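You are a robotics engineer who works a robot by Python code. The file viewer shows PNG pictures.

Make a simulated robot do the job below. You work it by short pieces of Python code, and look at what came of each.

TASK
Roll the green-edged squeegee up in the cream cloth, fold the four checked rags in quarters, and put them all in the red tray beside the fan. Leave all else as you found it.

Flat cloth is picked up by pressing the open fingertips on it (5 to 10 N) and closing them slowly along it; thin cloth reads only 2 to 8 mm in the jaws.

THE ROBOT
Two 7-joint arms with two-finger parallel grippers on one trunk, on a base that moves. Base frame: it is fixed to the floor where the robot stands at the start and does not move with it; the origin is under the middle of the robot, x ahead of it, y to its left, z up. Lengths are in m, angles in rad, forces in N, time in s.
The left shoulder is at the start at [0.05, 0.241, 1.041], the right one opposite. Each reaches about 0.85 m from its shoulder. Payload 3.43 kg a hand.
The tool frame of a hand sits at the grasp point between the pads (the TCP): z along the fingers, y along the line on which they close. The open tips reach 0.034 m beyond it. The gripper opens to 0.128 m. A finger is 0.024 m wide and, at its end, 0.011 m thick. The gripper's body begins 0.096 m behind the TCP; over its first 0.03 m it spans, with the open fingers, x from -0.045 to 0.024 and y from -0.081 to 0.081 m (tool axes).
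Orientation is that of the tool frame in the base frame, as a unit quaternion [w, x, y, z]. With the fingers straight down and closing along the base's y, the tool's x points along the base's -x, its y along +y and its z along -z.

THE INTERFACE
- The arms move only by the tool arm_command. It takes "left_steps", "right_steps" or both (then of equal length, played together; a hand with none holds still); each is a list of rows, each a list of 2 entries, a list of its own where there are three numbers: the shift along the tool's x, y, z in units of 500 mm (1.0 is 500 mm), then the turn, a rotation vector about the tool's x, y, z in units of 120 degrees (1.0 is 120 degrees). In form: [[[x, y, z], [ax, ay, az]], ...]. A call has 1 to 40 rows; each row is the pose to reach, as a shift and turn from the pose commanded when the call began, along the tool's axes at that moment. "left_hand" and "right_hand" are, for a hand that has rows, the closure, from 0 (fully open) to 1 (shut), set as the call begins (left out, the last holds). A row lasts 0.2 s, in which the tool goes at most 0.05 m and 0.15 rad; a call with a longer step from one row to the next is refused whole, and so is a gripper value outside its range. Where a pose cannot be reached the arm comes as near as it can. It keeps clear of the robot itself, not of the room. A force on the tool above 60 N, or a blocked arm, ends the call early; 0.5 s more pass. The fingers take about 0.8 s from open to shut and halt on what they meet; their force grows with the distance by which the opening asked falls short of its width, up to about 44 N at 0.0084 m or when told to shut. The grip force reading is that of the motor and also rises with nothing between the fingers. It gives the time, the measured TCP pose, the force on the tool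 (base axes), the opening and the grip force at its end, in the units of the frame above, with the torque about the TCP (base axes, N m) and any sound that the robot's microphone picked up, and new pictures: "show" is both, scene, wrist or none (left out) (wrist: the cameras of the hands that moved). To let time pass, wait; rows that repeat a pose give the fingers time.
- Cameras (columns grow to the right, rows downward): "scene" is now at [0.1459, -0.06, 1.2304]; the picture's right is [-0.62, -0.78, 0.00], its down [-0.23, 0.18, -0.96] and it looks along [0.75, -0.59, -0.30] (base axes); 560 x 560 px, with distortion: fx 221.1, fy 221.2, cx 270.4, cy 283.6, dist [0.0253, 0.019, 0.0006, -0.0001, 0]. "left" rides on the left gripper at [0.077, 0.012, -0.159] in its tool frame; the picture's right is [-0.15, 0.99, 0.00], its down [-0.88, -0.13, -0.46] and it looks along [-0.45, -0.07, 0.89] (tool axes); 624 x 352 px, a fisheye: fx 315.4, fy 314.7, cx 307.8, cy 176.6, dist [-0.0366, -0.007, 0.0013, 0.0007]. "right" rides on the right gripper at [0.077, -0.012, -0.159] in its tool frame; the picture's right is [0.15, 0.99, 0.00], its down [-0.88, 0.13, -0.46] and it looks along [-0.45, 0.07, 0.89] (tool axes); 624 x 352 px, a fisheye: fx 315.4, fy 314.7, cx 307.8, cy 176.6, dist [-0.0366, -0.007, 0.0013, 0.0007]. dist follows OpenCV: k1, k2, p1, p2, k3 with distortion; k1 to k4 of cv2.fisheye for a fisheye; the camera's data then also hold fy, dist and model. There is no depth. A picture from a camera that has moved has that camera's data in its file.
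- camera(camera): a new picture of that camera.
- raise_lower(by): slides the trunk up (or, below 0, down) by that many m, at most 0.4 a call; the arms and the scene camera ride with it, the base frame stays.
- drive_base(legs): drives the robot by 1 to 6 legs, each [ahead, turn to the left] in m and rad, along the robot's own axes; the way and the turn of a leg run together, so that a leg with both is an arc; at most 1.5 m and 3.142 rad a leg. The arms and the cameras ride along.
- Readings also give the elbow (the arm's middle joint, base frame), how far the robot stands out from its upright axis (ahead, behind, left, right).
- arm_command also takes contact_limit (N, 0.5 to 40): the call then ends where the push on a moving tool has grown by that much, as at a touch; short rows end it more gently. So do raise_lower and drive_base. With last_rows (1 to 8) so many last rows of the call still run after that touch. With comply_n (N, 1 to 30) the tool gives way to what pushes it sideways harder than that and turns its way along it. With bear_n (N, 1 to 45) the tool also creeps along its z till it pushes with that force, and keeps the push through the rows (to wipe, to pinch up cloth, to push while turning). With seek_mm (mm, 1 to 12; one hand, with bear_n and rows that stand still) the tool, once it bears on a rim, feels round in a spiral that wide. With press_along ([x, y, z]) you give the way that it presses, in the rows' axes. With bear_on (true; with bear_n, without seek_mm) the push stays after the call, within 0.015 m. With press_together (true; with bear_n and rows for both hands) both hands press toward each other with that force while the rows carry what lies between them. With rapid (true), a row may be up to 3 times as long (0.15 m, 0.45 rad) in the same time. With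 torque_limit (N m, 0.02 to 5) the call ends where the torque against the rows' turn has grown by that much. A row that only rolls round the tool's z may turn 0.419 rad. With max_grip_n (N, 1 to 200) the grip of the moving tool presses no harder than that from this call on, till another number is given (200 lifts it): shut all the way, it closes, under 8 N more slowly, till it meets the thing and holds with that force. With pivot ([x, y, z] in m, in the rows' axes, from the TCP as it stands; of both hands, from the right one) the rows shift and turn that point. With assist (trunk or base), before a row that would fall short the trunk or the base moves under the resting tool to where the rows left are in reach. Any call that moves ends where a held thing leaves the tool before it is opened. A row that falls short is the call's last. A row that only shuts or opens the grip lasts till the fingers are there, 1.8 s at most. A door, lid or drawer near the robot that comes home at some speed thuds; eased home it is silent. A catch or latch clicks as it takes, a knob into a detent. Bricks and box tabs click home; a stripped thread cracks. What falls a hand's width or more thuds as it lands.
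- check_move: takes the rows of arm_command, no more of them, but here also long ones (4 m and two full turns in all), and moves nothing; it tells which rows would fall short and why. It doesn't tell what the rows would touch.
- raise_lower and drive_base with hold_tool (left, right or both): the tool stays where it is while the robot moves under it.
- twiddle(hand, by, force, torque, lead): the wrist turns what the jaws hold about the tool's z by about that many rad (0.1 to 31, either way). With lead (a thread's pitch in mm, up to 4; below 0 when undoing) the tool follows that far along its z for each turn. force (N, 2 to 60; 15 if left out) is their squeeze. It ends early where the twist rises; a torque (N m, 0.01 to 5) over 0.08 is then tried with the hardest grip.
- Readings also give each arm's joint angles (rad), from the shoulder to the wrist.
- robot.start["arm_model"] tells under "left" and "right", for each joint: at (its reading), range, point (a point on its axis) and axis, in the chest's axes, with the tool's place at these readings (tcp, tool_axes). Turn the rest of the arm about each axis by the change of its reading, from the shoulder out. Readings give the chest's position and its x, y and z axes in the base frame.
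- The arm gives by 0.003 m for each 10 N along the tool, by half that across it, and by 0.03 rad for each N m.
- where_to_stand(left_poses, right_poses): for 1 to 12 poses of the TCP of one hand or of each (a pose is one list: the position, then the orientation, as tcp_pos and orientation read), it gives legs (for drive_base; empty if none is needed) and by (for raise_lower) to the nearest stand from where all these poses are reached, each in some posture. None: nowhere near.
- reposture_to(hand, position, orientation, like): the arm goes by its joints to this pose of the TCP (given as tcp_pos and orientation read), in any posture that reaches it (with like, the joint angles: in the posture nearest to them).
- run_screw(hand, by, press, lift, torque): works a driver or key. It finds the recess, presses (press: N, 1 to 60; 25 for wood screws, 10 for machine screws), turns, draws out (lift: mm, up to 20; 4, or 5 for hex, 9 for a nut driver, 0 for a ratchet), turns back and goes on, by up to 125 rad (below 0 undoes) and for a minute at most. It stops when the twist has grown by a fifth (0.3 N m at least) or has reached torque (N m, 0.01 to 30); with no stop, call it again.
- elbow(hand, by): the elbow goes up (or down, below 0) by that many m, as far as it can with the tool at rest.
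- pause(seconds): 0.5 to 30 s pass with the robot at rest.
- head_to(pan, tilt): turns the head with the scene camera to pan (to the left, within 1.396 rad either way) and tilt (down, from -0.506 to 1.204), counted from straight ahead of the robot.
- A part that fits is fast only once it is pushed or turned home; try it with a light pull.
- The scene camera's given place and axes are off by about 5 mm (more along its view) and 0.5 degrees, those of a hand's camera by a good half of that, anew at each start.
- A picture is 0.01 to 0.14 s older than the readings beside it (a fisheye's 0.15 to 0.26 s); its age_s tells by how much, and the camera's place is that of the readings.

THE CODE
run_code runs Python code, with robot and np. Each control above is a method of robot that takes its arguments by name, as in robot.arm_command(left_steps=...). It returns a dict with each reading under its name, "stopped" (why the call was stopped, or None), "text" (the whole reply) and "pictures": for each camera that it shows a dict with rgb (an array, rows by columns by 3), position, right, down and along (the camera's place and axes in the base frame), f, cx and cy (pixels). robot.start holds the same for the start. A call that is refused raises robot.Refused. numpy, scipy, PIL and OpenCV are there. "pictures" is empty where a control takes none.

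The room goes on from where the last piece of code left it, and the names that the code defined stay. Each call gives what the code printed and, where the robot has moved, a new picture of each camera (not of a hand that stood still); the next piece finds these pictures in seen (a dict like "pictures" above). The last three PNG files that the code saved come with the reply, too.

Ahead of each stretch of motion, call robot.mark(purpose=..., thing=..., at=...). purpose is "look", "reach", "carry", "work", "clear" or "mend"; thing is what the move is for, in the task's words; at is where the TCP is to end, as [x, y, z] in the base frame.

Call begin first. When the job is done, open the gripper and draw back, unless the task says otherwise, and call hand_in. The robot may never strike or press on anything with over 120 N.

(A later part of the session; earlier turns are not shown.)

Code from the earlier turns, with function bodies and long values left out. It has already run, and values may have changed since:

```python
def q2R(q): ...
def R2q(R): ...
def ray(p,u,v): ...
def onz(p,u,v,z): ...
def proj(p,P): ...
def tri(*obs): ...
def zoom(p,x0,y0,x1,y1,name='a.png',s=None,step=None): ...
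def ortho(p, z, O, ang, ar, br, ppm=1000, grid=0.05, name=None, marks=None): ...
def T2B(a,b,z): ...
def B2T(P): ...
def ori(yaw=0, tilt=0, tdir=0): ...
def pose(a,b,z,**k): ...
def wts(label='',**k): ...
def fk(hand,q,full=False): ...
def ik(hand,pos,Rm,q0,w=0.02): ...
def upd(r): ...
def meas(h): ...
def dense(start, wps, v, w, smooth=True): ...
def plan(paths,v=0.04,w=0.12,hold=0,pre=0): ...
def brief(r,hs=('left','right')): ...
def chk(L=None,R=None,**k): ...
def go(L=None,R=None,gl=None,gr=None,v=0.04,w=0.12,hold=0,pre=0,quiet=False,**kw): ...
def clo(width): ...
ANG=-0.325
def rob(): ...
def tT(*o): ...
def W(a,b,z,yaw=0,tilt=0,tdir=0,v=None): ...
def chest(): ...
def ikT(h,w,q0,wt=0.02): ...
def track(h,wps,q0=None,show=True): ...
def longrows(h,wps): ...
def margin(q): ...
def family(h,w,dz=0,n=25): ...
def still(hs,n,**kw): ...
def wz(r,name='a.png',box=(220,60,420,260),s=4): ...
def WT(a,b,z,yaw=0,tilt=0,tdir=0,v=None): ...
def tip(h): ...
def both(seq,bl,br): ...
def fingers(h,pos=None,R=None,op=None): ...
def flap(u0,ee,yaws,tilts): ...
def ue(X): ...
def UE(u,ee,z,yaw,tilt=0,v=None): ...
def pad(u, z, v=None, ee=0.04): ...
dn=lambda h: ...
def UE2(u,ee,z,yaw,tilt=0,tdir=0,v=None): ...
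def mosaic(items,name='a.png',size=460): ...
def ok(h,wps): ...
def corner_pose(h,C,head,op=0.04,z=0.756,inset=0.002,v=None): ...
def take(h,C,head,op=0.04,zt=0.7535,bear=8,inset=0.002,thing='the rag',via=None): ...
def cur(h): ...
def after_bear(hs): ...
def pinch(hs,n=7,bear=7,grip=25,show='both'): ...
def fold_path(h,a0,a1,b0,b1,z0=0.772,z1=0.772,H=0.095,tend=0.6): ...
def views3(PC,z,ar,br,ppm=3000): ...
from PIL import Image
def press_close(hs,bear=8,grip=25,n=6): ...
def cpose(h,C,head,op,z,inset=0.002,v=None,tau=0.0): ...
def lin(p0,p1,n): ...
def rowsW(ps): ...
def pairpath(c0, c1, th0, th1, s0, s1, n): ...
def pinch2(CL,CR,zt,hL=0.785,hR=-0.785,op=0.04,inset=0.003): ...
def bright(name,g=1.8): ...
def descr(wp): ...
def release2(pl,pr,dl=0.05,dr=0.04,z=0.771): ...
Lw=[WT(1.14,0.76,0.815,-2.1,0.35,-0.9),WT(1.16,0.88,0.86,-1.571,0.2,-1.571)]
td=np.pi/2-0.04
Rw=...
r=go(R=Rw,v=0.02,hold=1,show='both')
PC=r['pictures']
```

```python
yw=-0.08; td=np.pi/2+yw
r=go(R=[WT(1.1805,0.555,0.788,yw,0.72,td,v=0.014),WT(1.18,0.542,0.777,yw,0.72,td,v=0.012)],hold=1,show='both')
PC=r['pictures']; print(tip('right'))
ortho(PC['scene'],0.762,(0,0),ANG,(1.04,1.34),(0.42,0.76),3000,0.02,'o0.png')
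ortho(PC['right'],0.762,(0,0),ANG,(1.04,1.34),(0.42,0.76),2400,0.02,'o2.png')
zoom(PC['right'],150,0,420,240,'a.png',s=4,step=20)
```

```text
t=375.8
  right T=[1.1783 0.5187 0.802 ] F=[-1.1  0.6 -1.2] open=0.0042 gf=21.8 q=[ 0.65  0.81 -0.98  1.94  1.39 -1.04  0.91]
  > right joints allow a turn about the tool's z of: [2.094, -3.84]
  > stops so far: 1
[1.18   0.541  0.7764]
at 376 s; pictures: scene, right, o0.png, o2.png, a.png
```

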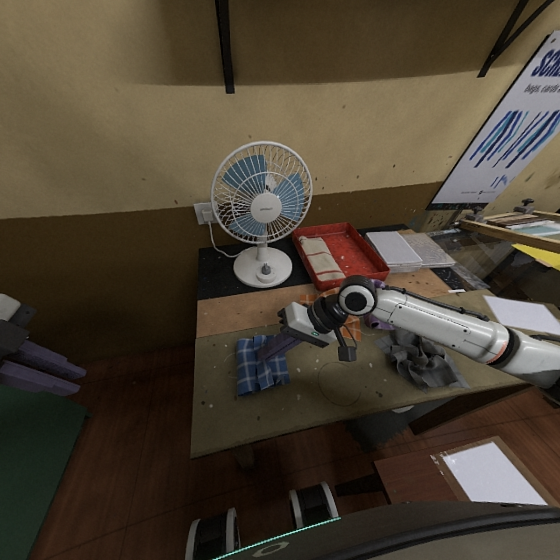

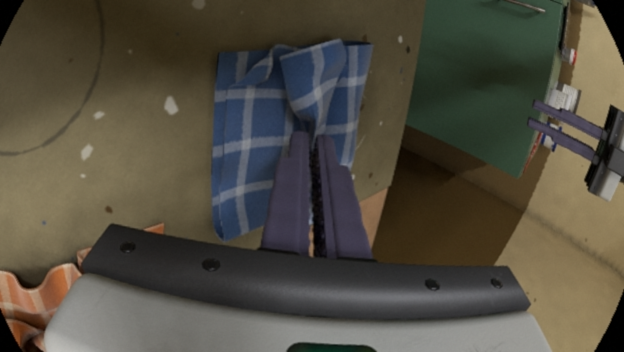

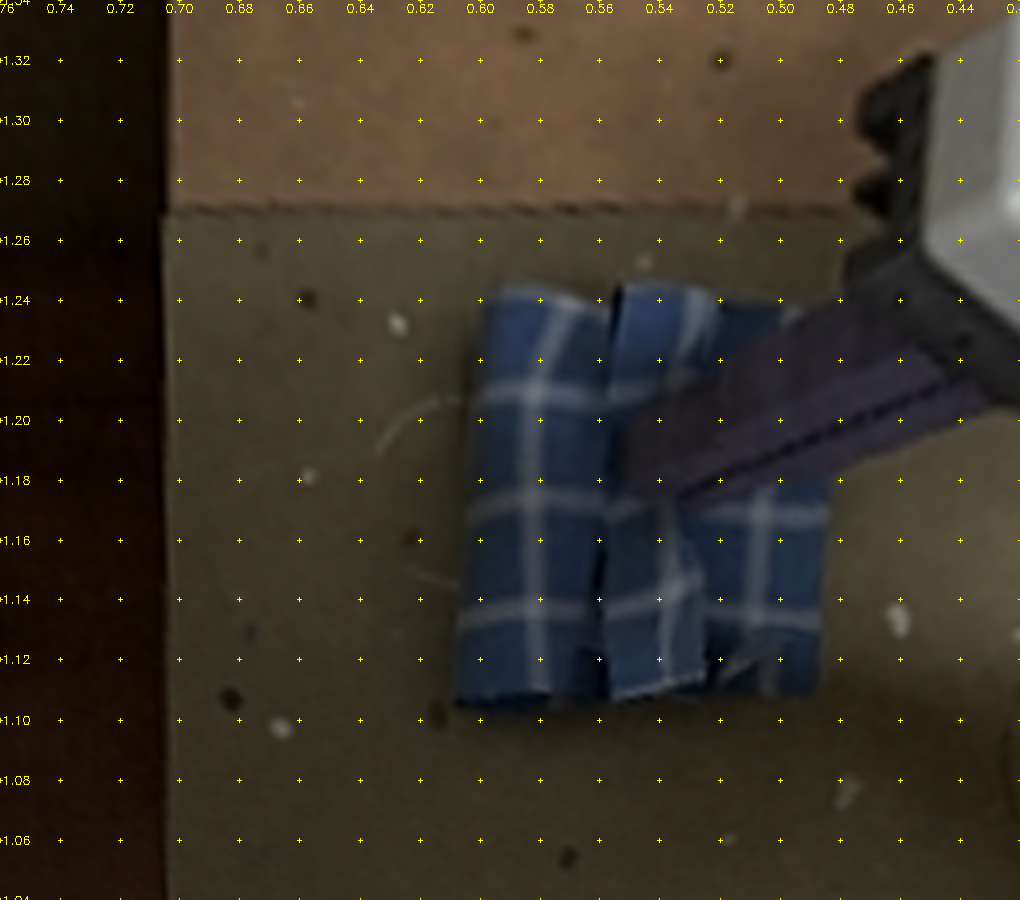

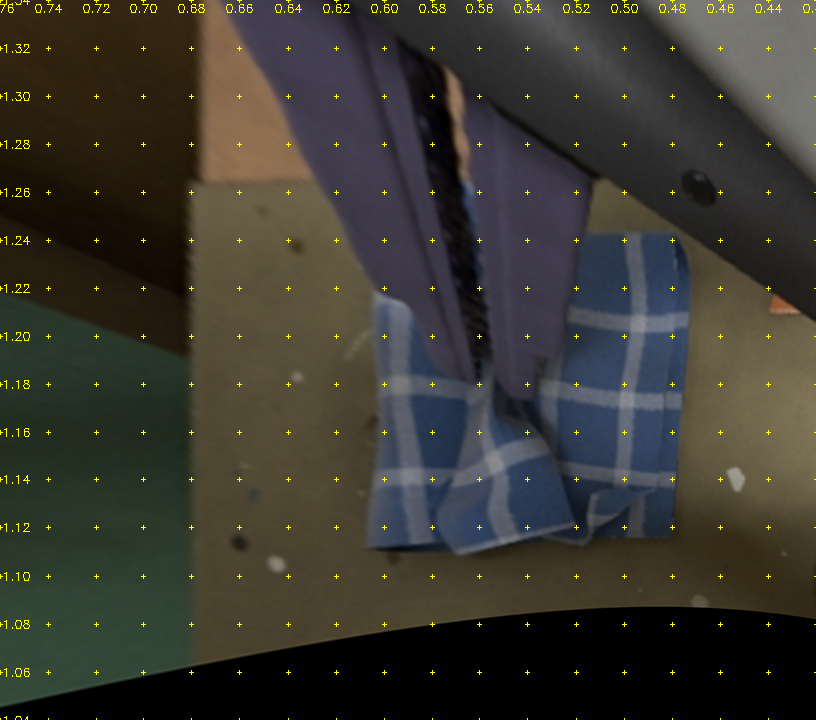

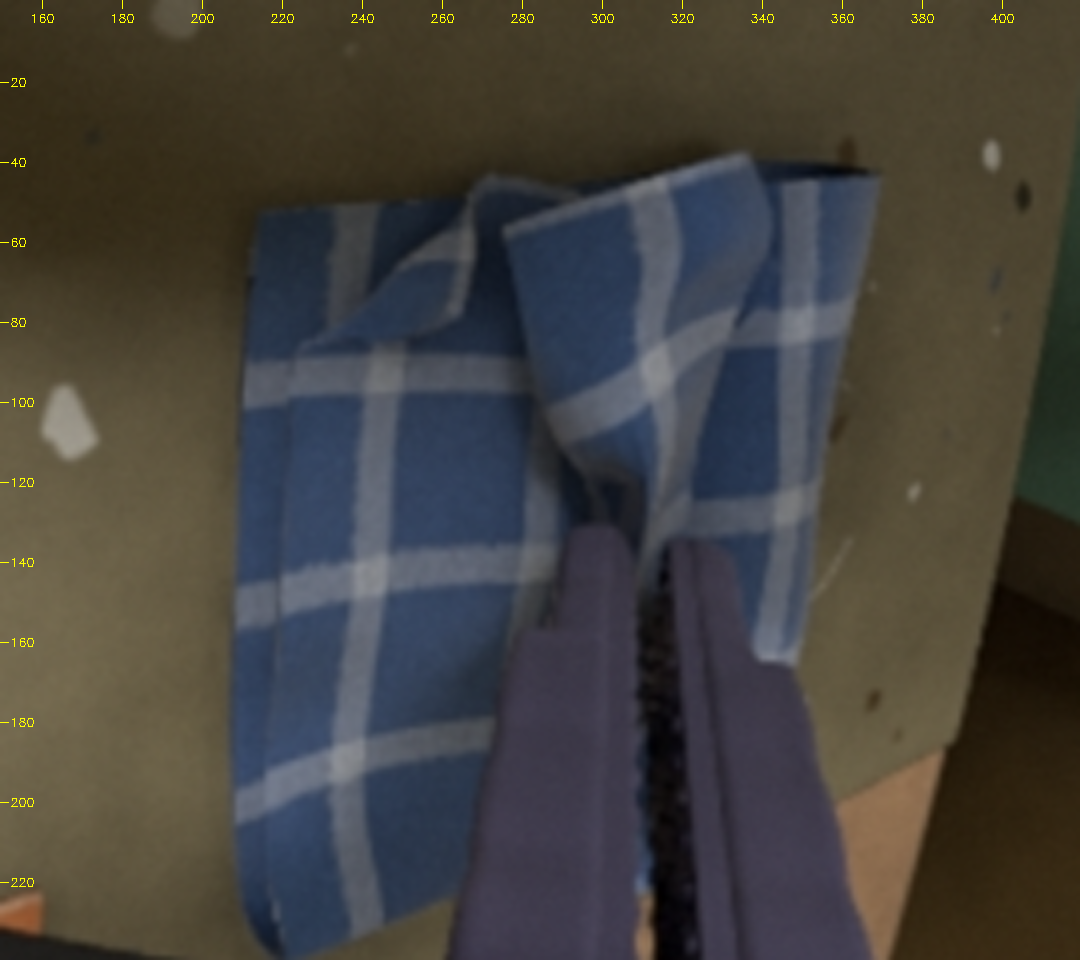

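```python
robot.mark(purpose='clear',thing='the blue checked rag',at=list(map(float,T2B(1.175,0.47,0.83))))
r=go(R=[WT(1.18,0.539,0.779,yw,0.7,td,v=0.003)],gr=clo(0.022),max_grip_n=200,hold=1,quiet=True)
r=go(R=[WT(1.178,0.51,0.776,yw,0.6,td,v=0.012),WT(1.175,0.465,0.772,yw,0.45,td,v=0.015),WT(1.175,0.47,0.80,yw,0.1,td,v=0.02)],hold=1,show='both')
PC=r['pictures']; print(tip('right'))
ortho(PC['scene'],0.762,(0,0),ANG,(1.06,1.30),(0.42,0.66),3500,0.02,'o0.png')
ortho(PC['right'],0.762,(0,0),ANG,(1.06,1.30),(0.42,0.66),3500,0.02,'o2.png')
zoom(PC['right'],250,0,520,240,'a.png',s=4,step=20)
```

```text
t=379.2
  right T=[1.1749 0.4656 0.833 ] F=[-0.9 -0.5 -1.2] open=0.0222 gf=0.1 q=[ 1.    0.64 -1.14  1.98  1.2  -1.7   1.28]
  > right joints allow a turn about the tool's z of: [1.92, -4.363]
  > stops so far: 1
[1.1752 0.4689 0.7992]
at 379 s; pictures: scene, right, o0.png, o2.png, a.png
```

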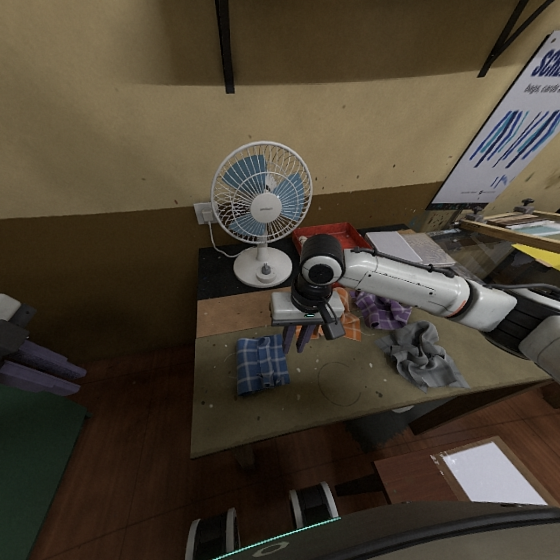

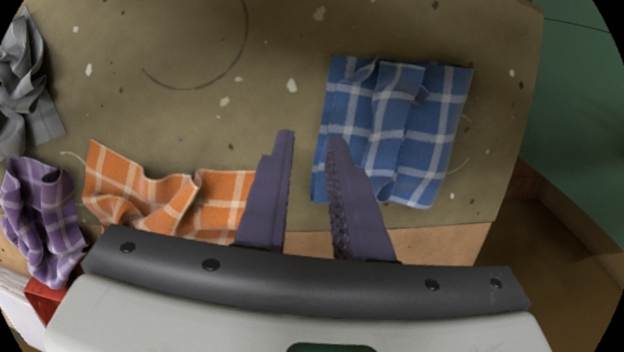

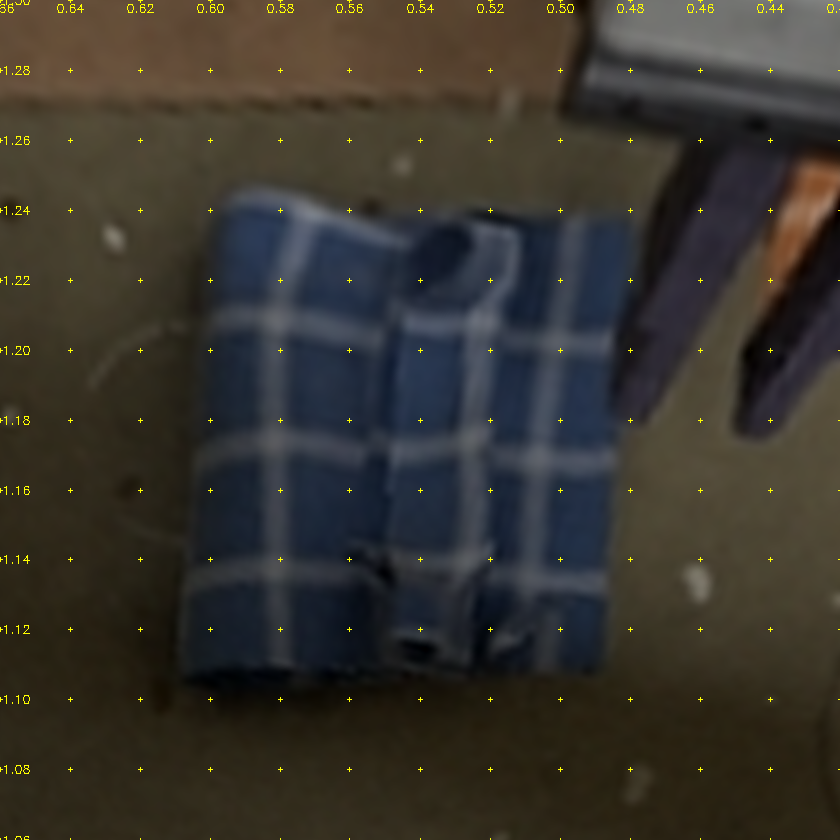

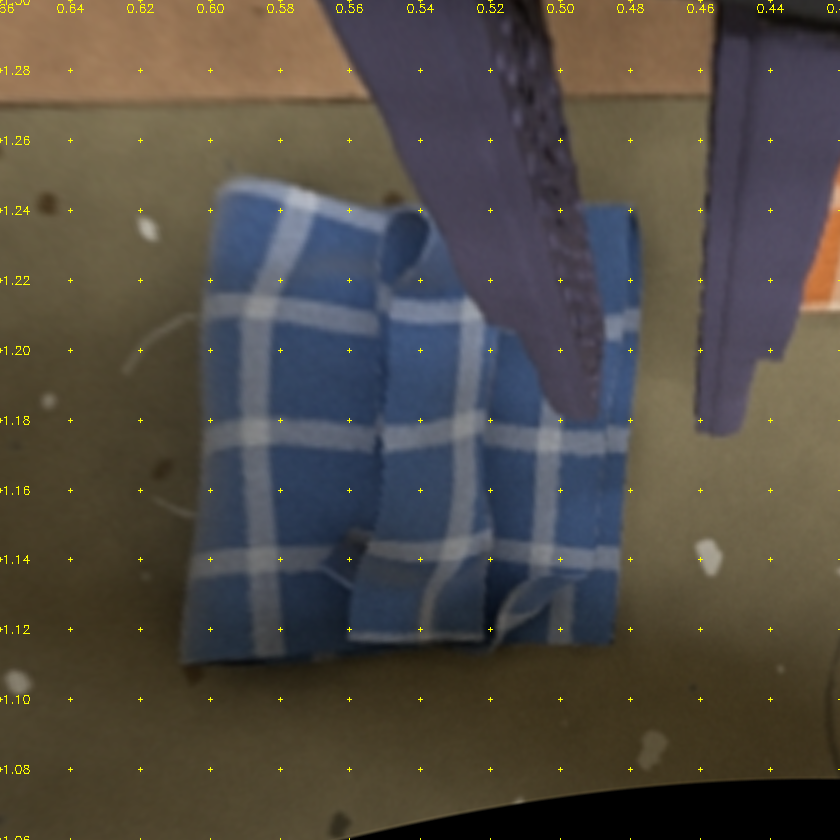

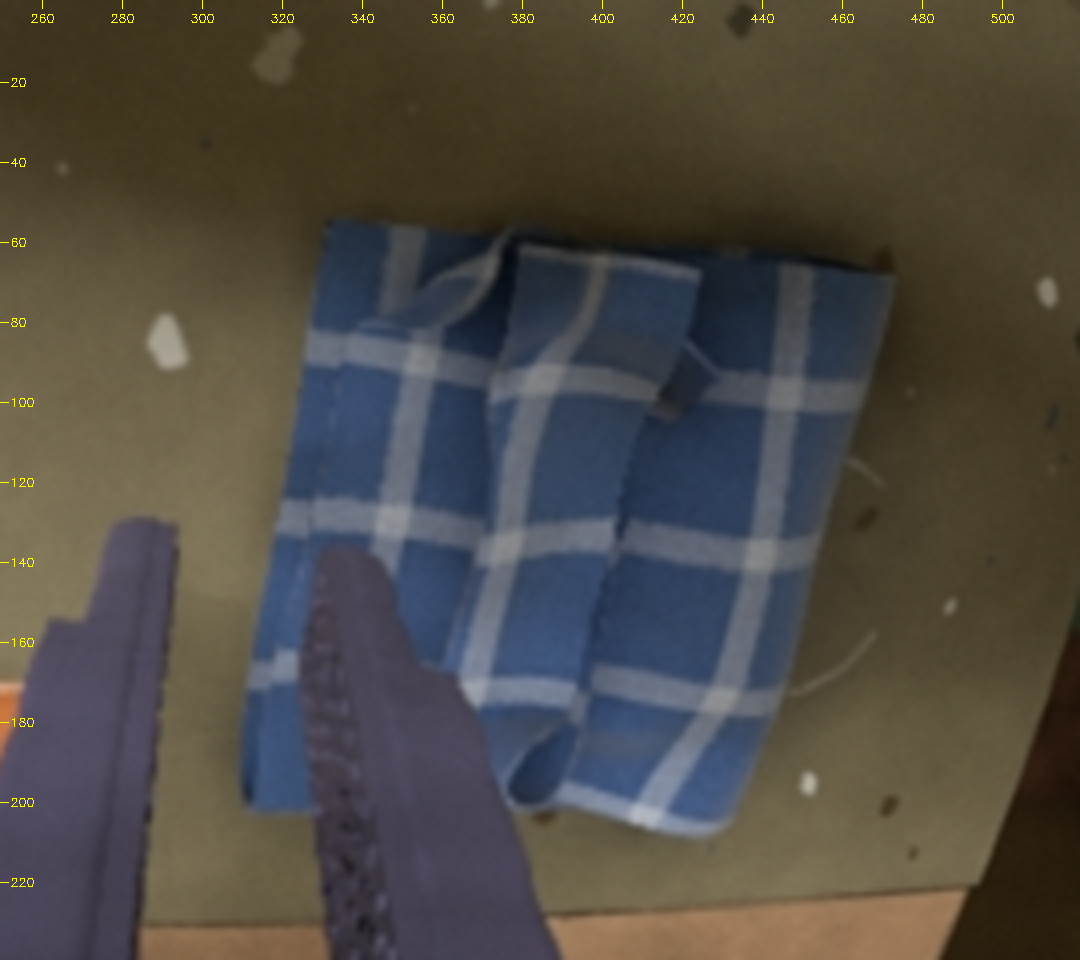

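```python
R_,S_=PC['right'],PC['scene']
zoom(S_,228,328,300,404,'b.png',s=13,step=5); bright('b.png',1.5)
zoom(R_,340,45,450,215,'a.png',s=6,step=10); bright('a.png',1.2)
r=robot.camera(camera='left'); L_=r['pictures']['left']
zoom(L_,230,170,420,290,'c.png',s=5,step=10); bright('c.png',1.5)
```

```text
at 379 s; pictures: b.png, a.png, c.png
```

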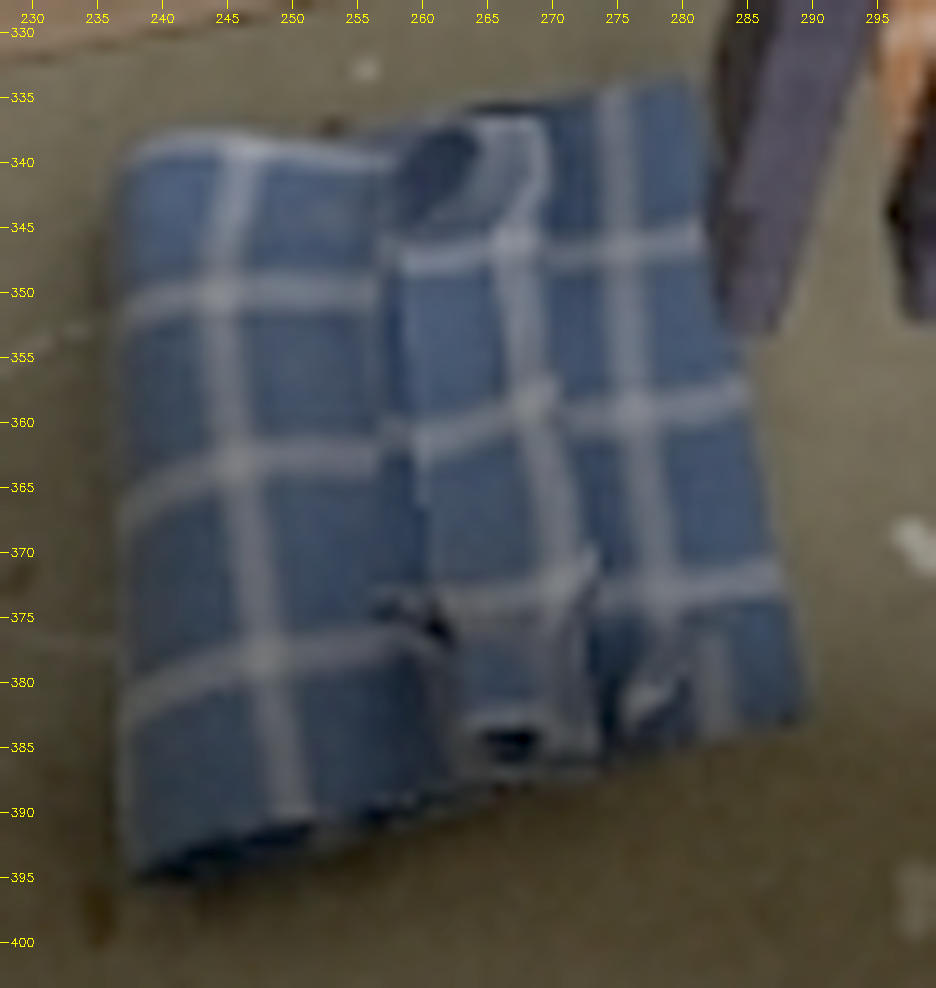

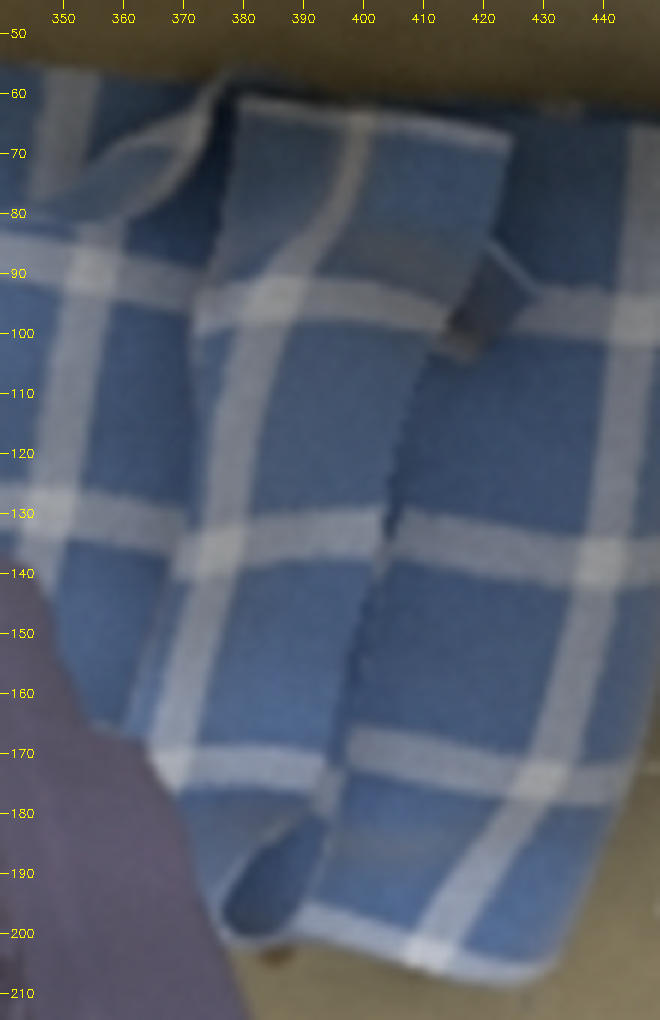

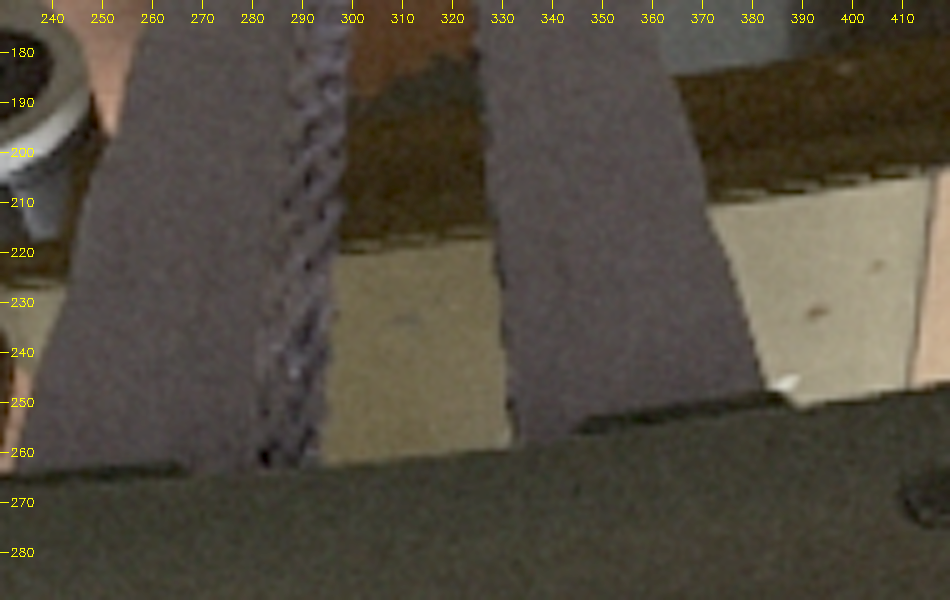

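```python
pts=dict(low_x=((350,128),(276.3,359)),low_corner=((332,55),(289.7,383)),cuff_x_mid=((376.5,136),(268.3,358.5)),cuff_edge_mid=((403,132.5),(259.8,361.5)),cuff_x_near=((385,94),(270.8,372.5)),cuff_edge_near=((413,99),(262,374)),cuff_corner=((424.5,67),(263,383)),cuff_x_far=((369,172),(267,346.3)),cuff_edge_far=((393.5,174),(258.7,347.7)),top_x_mid=((440,138),(245.5,363)),top_x_near=((446,98),(248,378)),top_x_far=((430,174.5),(244.3,350)),spine_near=((473,68),(238,394.5)),ob=((429,94),(256.3,374.5)))
for n,o in pts.items(): print(n,tT((R_,*o[0]),(S_,*o[1])))
```

```text
low_x (array([1.1732, 0.5058, 0.7564]), [0.0013, 0.0013])
low_corner (array([1.1159, 0.487 , 0.7434]), [0.0026, 0.0026])
cuff_x_mid (array([1.1752, 0.5259, 0.7648]), [0.0019, 0.0019])
cuff_edge_mid (array([1.1707, 0.5478, 0.7664]), [0.0015, 0.0015])
cuff_x_near (array([1.1401, 0.5272, 0.7655]), [0.0022, 0.0022])
cuff_edge_near (array([1.1398, 0.5486, 0.7707]), [0.0031, 0.0031])
cuff_corner (array([1.1141, 0.5499, 0.7808]), [0.0015, 0.0015])
cuff_x_far (array([1.2051, 0.523 , 0.7699]), [0.0016, 0.0016])
cuff_edge_far (array([1.2055, 0.5445, 0.7709]), [0.0021, 0.0021])
top_x_mid (array([1.1724, 0.5823, 0.7691]), [0.0013, 0.0013])
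top_x_near (array([1.1375, 0.5813, 0.7668]), [0.0018, 0.0018])
top_x_far (array([1.2068, 0.581 , 0.7692]), [0.0014, 0.0014])
spine_near (array([1.1086, 0.6077, 0.7609]), [0.0016, 0.0016])
ob (array([1.1362, 0.5609, 0.7754]), [0.0001, 0.0001])
at 379 s; pictures: none, as the robot has not moved
```

```python
robot.mark(purpose='work',thing='the blue checked rag',at=list(map(float,T2B(1.168,0.567,0.791))))
Rw=[WT(1.16,0.503,0.78,-0.08,v=0.02),WT(1.154,0.503,0.7605,-0.08,v=0.012),WT(1.098,0.497,0.7585,-0.08,v=0.012),WT(1.10,0.50,0.795,-0.08,v=0.025),WT(1.165,0.566,0.795,-0.06,0.07,-np.pi/2,v=0.03)]
r=go(R=Rw,gr=1.0,max_grip_n=20,hold=1,show='both')
PC=r['pictures']; print(tip('right'))
ortho(PC['right'],0.762,(0,0),ANG,(1.06,1.30),(0.42,0.66),3500,0.02,'o2.png')
zoom(PC['right'],170,0,440,240,'a.png',s=4,step=20)
```

```text
t=382.6
  right T=[1.1654 0.5683 0.8283] F=[-2.4  0.  -0.2] open=0.0000 gf=24.5 q=[ 1.18  0.23 -1.39  1.74  1.19 -1.78  1.5 ]
  > right joints allow a turn about the tool's z of: [1.571, -4.538]
  > stops so far: 1
[1.1653 0.5656 0.7944]
at 383 s; pictures: scene, right, o2.png, a.png
```

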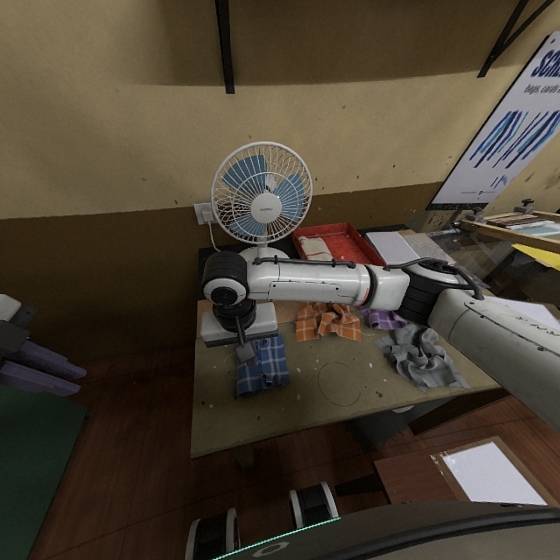

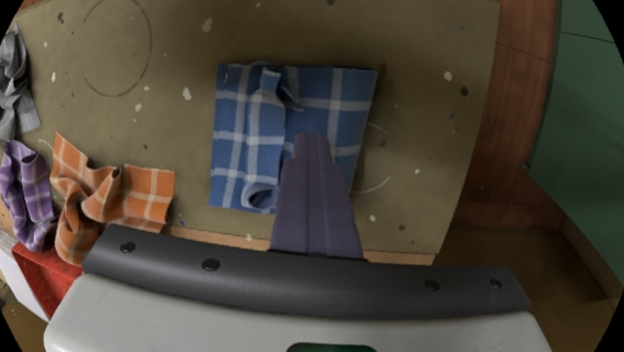

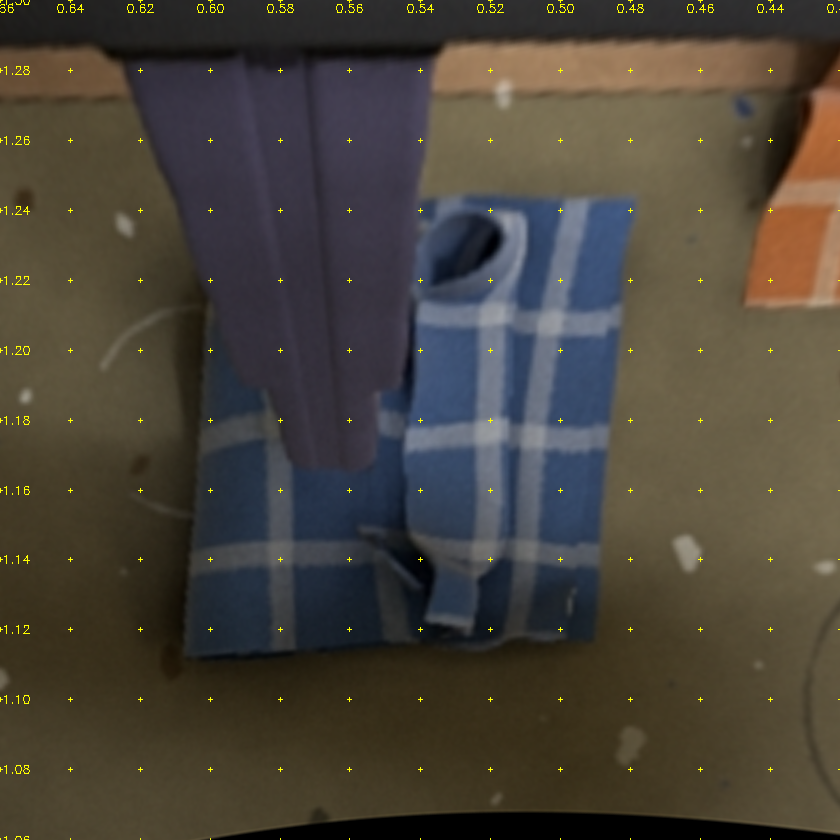

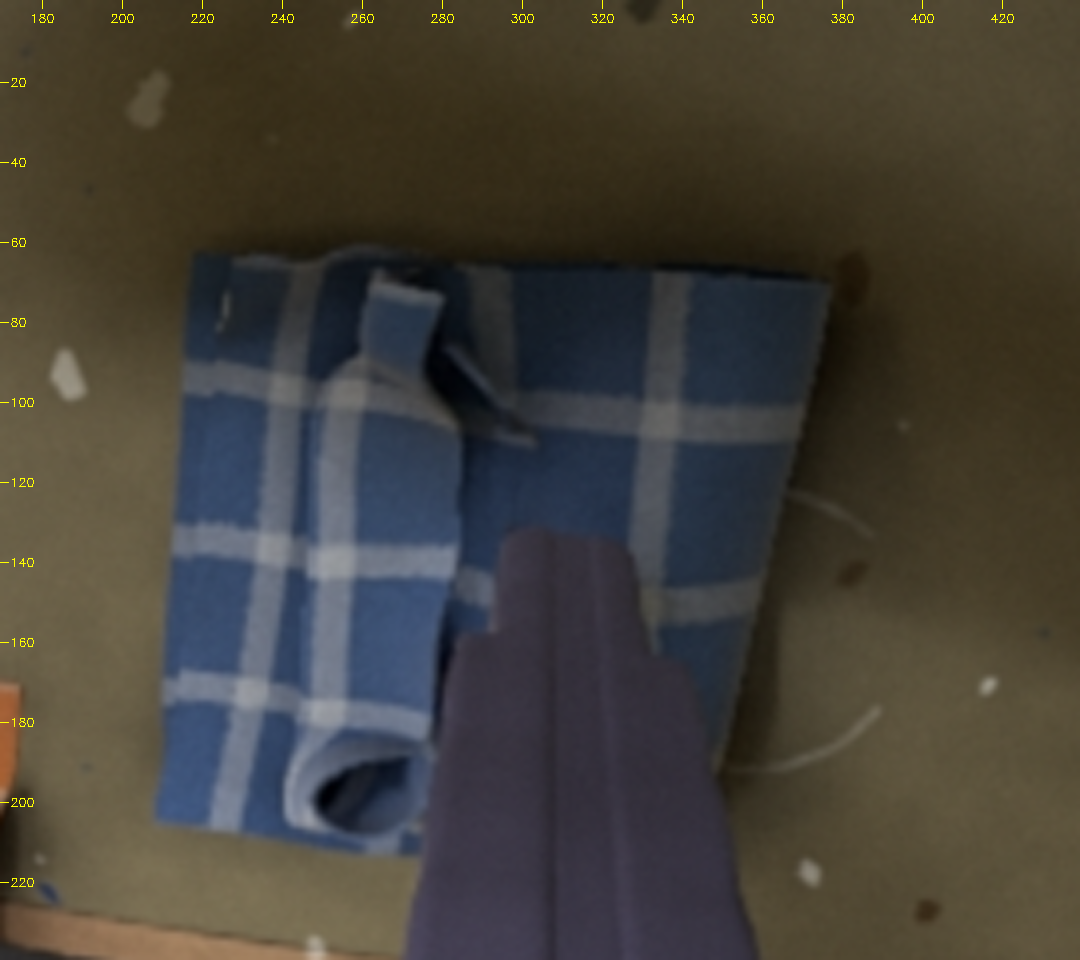

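```python
r=go(R=[WT(1.174,0.562,0.775,-0.06,0.07,-np.pi/2,v=0.02),WT(1.174,0.562,0.759,-0.06,0.07,-np.pi/2,v=0.012)],quiet=True)
r=still(['right'],2,bear_n=5); after_bear(['right']); t=tip('right'); print(t)
r=go(R=[WT(1.172,0.525,t[2]+0.0015,-0.06,0.07,-np.pi/2,v=0.0125)],gr=clo(0.074),max_grip_n=200,hold=1,show='both')
PC=r['pictures']; print(tip('right'))
ortho(PC['right'],0.762,(0,0),ANG,(1.06,1.30),(0.42,0.66),3500,0.02,'o2.png')
zoom(PC['right'],170,0,440,240,'a.png',s=4,step=20)
```

```text
t=384.4
  right T=[1.1742 0.5633 0.7902] F=[-0.3 -0.5  4.3] open=0.0000 gf=24.9 q=[ 1.12  0.25 -1.43  1.69  1.13 -1.71  1.45]
  > right joints allow a turn about the tool's z of: [1.745, -4.538]
  > stops so far: 1
[1.1743 0.5608 0.7563]
t=385.4
  right T=[1.1716 0.5271 0.7945] F=[0.7 1.9 0.2] open=0.0744 gf=0.0 q=[ 1.11  0.37 -1.41  1.79  1.14 -1.71  1.43]
  > right joints allow a turn about the tool's z of: [1.745, -4.538]
  > stops so far: 1
[1.1716 0.5248 0.7606]
at 386 s; pictures: scene, right, o2.png, a.png
```

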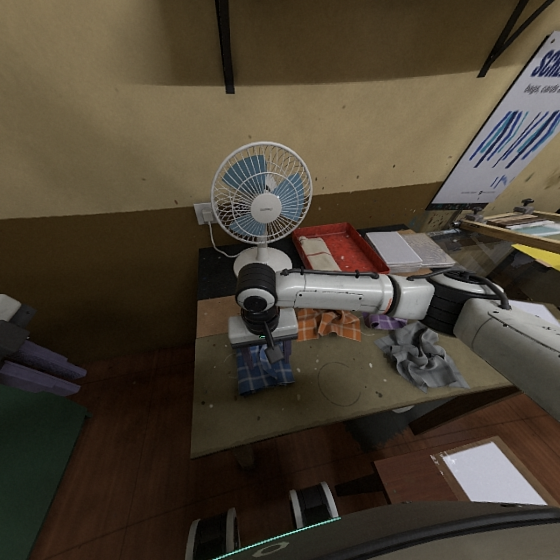

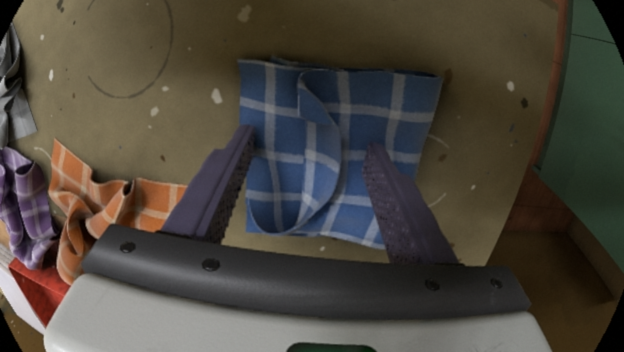

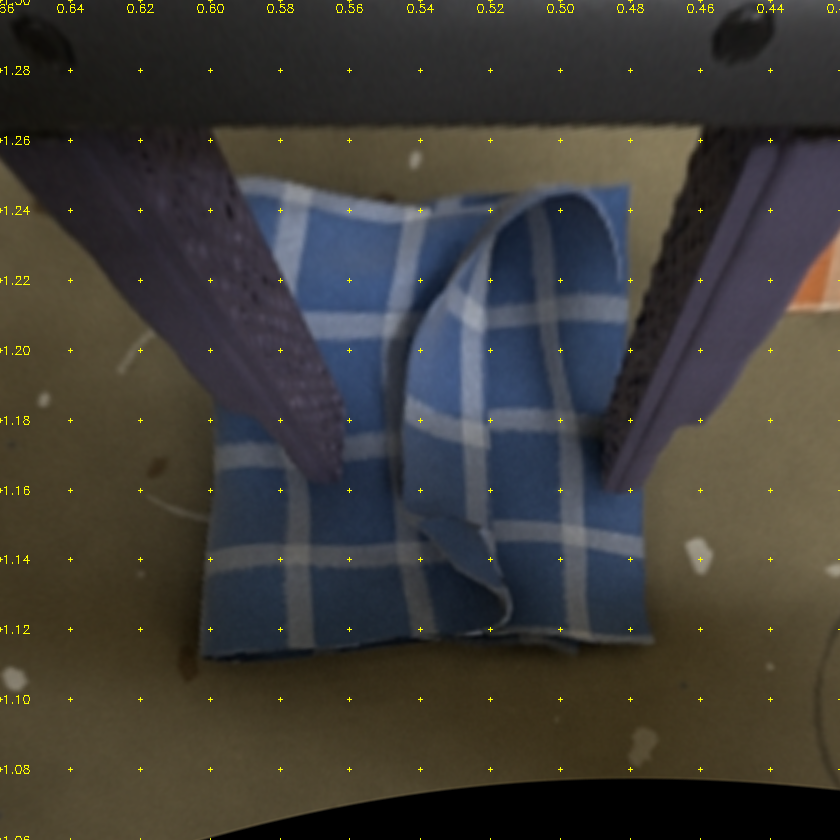

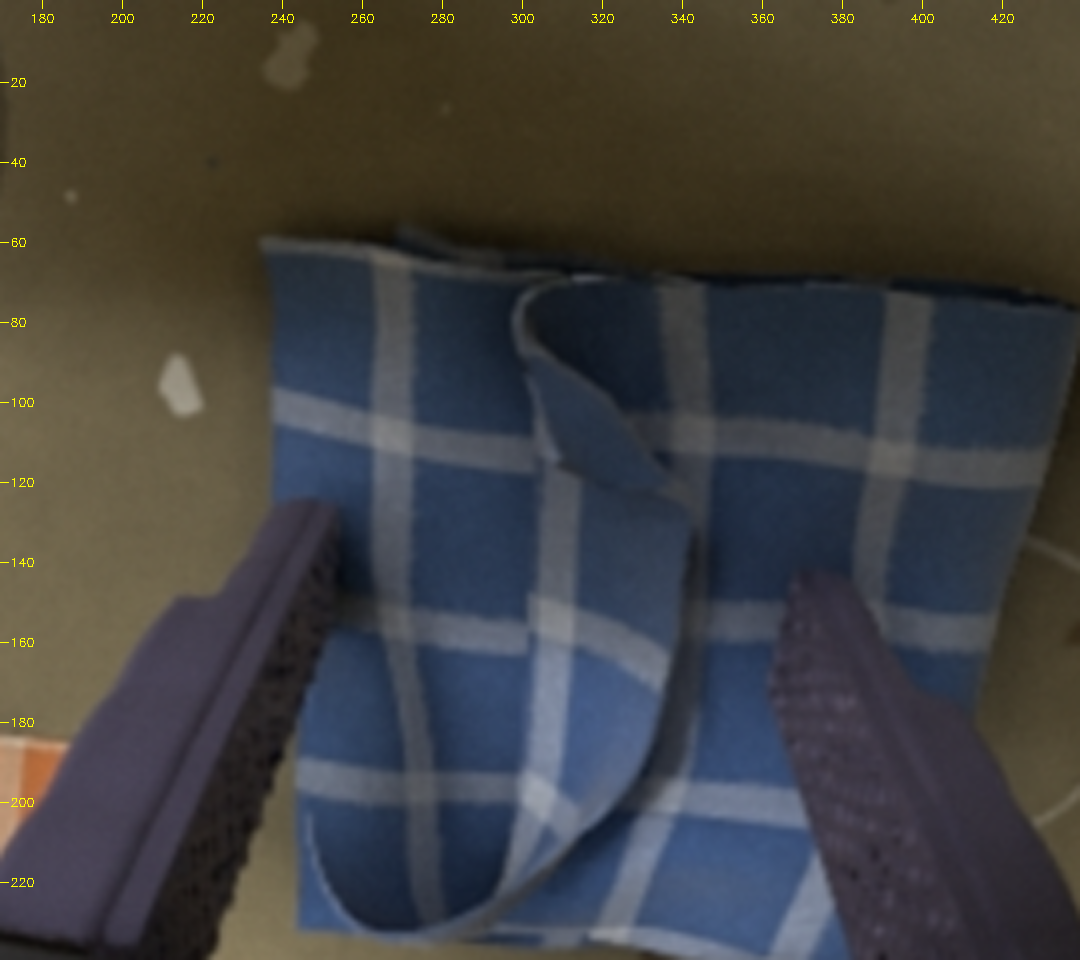

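```python
r=go(R=[WT(1.174,0.525,0.768,-0.06,0.03,-np.pi/2,v=0.006),WT(1.176,0.49,0.766,-0.06,0.03,-np.pi/2,v=0.012),WT(1.176,0.452,0.762,-0.06,0.03,-np.pi/2,v=0.012),WT(1.17,0.46,0.79,-0.06,0.15,0,v=0.02),WT(1.165,0.535,0.80,-0.06,0.35,0,v=0.03)],hold=1,show='both')
PC=r['pictures']; print(tip('right'))
ortho(PC['right'],0.762,(0,0),ANG,(1.06,1.30),(0.42,0.66),3500,0.02,'o2.png')
zoom(PC['right'],170,0,440,240,'a.png',s=4,step=20)
```

```text
t=389.1
  right T=[1.1532 0.5357 0.8343] F=[-1.1 -0.4  0.4] open=0.0744 gf=0.1 q=[ 1.1   0.41 -1.46  2.16  0.82 -1.77  1.69]
  > right joints allow a turn about the tool's z of: [1.571, -5.411]
  > stops so far: 1
[1.1649 0.5356 0.8024]
at 389 s; pictures: scene, right, o2.png, a.png
```

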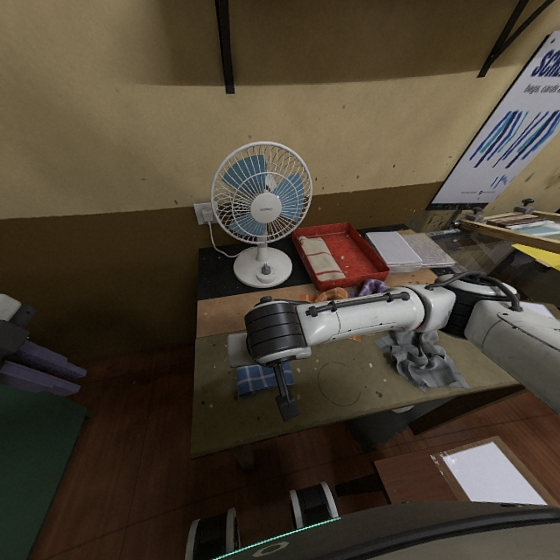

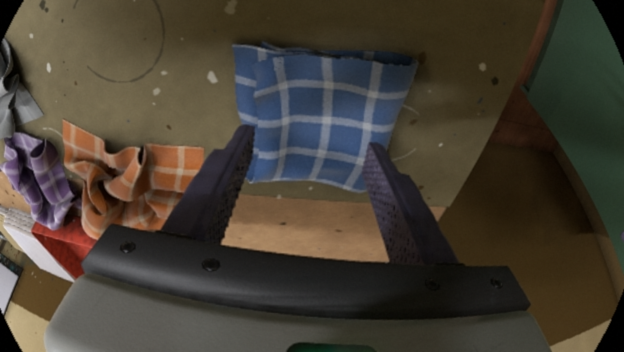

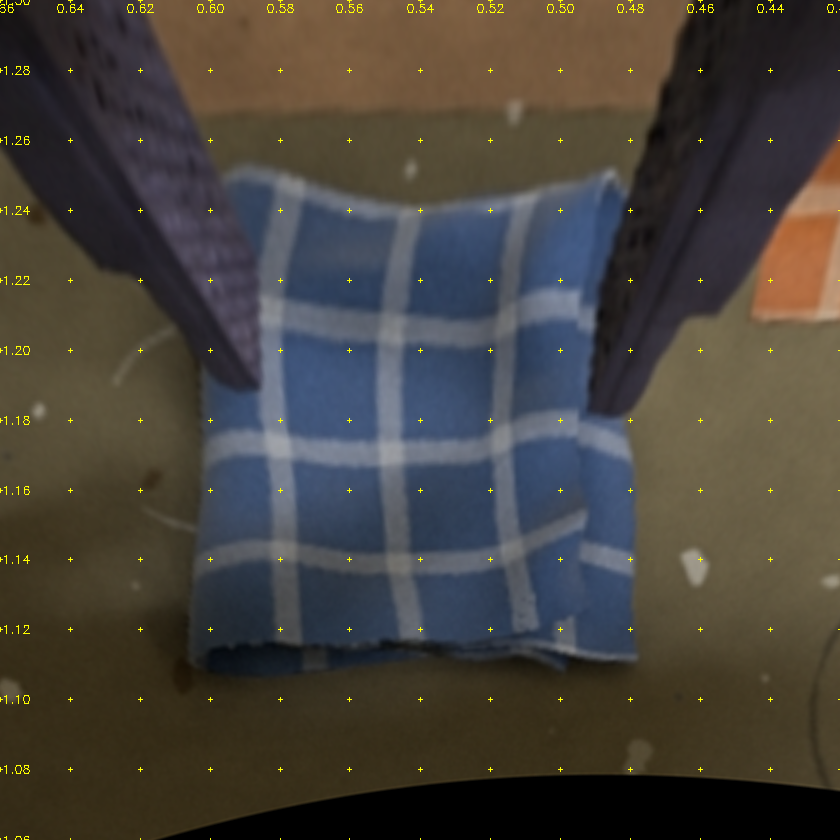

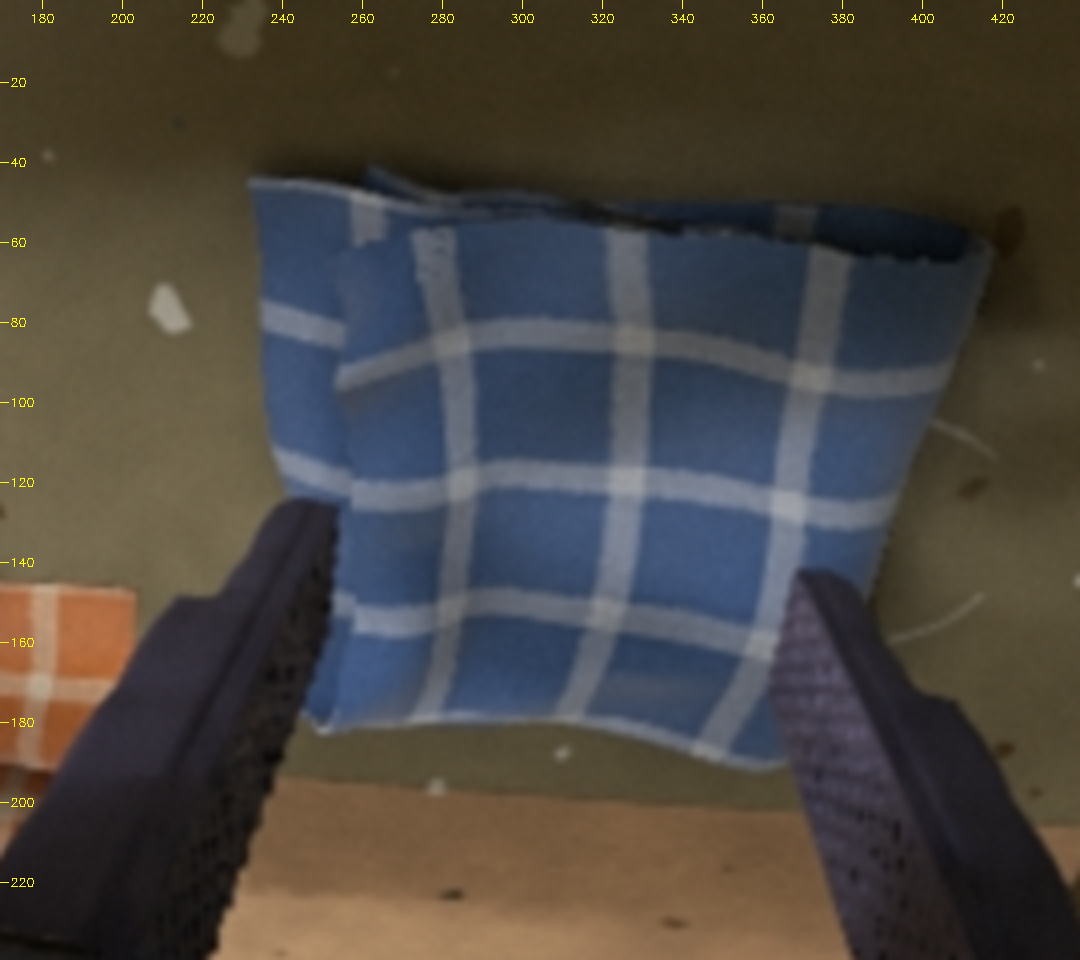

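```python
for a in (1.45,1.50,1.53,1.555,1.58,1.60):
    s=''
    for tl in (0.2,0.3,0.4,0.5,0.6,0.7,0.8,0.9):
        wps=[WT(1.3,0.3,0.88,0,tl),WT(a-0.02,0.158,0.84,0,tl),WT(a,0.158,0.766,0,tl)]
        t=robot.check_move(right_steps=longrows('right',wps))['text']
        s+=f" {tl}:{'ok' if 'every row' in t else '--'}"
    print(a,s)
print(rob())
```

```text
1.45  0.2:ok 0.3:ok 0.4:ok 0.5:ok 0.6:ok 0.7:ok 0.8:ok 0.9:ok
1.5  0.2:-- 0.3:-- 0.4:ok 0.5:ok 0.6:ok 0.7:ok 0.8:ok 0.9:ok
1.53  0.2:-- 0.3:-- 0.4:-- 0.5:-- 0.6:ok 0.7:ok 0.8:ok 0.9:ok
1.555  0.2:-- 0.3:-- 0.4:-- 0.5:-- 0.6:-- 0.7:ok 0.8:ok 0.9:ok
1.58  0.2:-- 0.3:-- 0.4:-- 0.5:-- 0.6:-- 0.7:-- 0.8:-- 0.9:ok
1.6  0.2:-- 0.3:-- 0.4:-- 0.5:-- 0.6:-- 0.7:-- 0.8:-- 0.9:--
(np.float64(0.7772903856682585), np.float64(0.5843879330955509), 0.0010000000000000009)
at 389 s; pictures: scene
```

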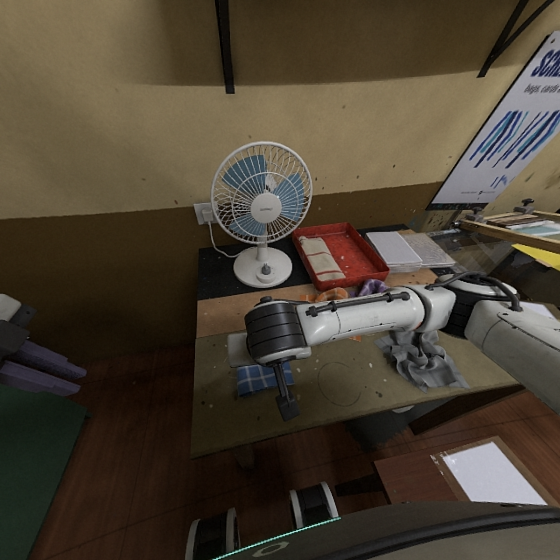

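```python
robot.mark(purpose='reach',thing='the blue checked rag',at=list(map(float,T2B(1.155,0.543,0.793))))
yw=-0.02
r=go(R=[WT(1.168,0.543,0.785,yw,0.42,yw,v=0.015),WT(1.168,0.543,0.7625,yw,0.42,yw,v=0.012)],gr=clo(0.05),quiet=True)
r=pinch(['right'],3,9,14)
PC=r['pictures']
zoom(PC['right'],170,0,440,240,'a.png',s=4,step=20)
```

```text
t=391.6
  right T=[1.1565 0.5434 0.7915] F=[-2.8 -0.1  5.7] open=0.0504 gf=0.0 q=[ 1.06  0.39 -1.59  2.1   0.64 -1.68  1.68]
  > right joints allow a turn about the tool's z of: [2.269, -5.585]
  > stops so far: 1
t=395.9
  right T=[1.1588 0.5438 0.7909] F=[-2.9  0.   8.7] open=0.0121 gf=13.3 q=[ 1.05  0.39 -1.58  2.1   0.63 -1.68  1.68]
  > right joints allow a turn about the tool's z of: [2.269, -5.585]
  > stops so far: 1
right tip [1.1728 0.5435 0.7599]
at 396 s; pictures: scene, right, a.png
```

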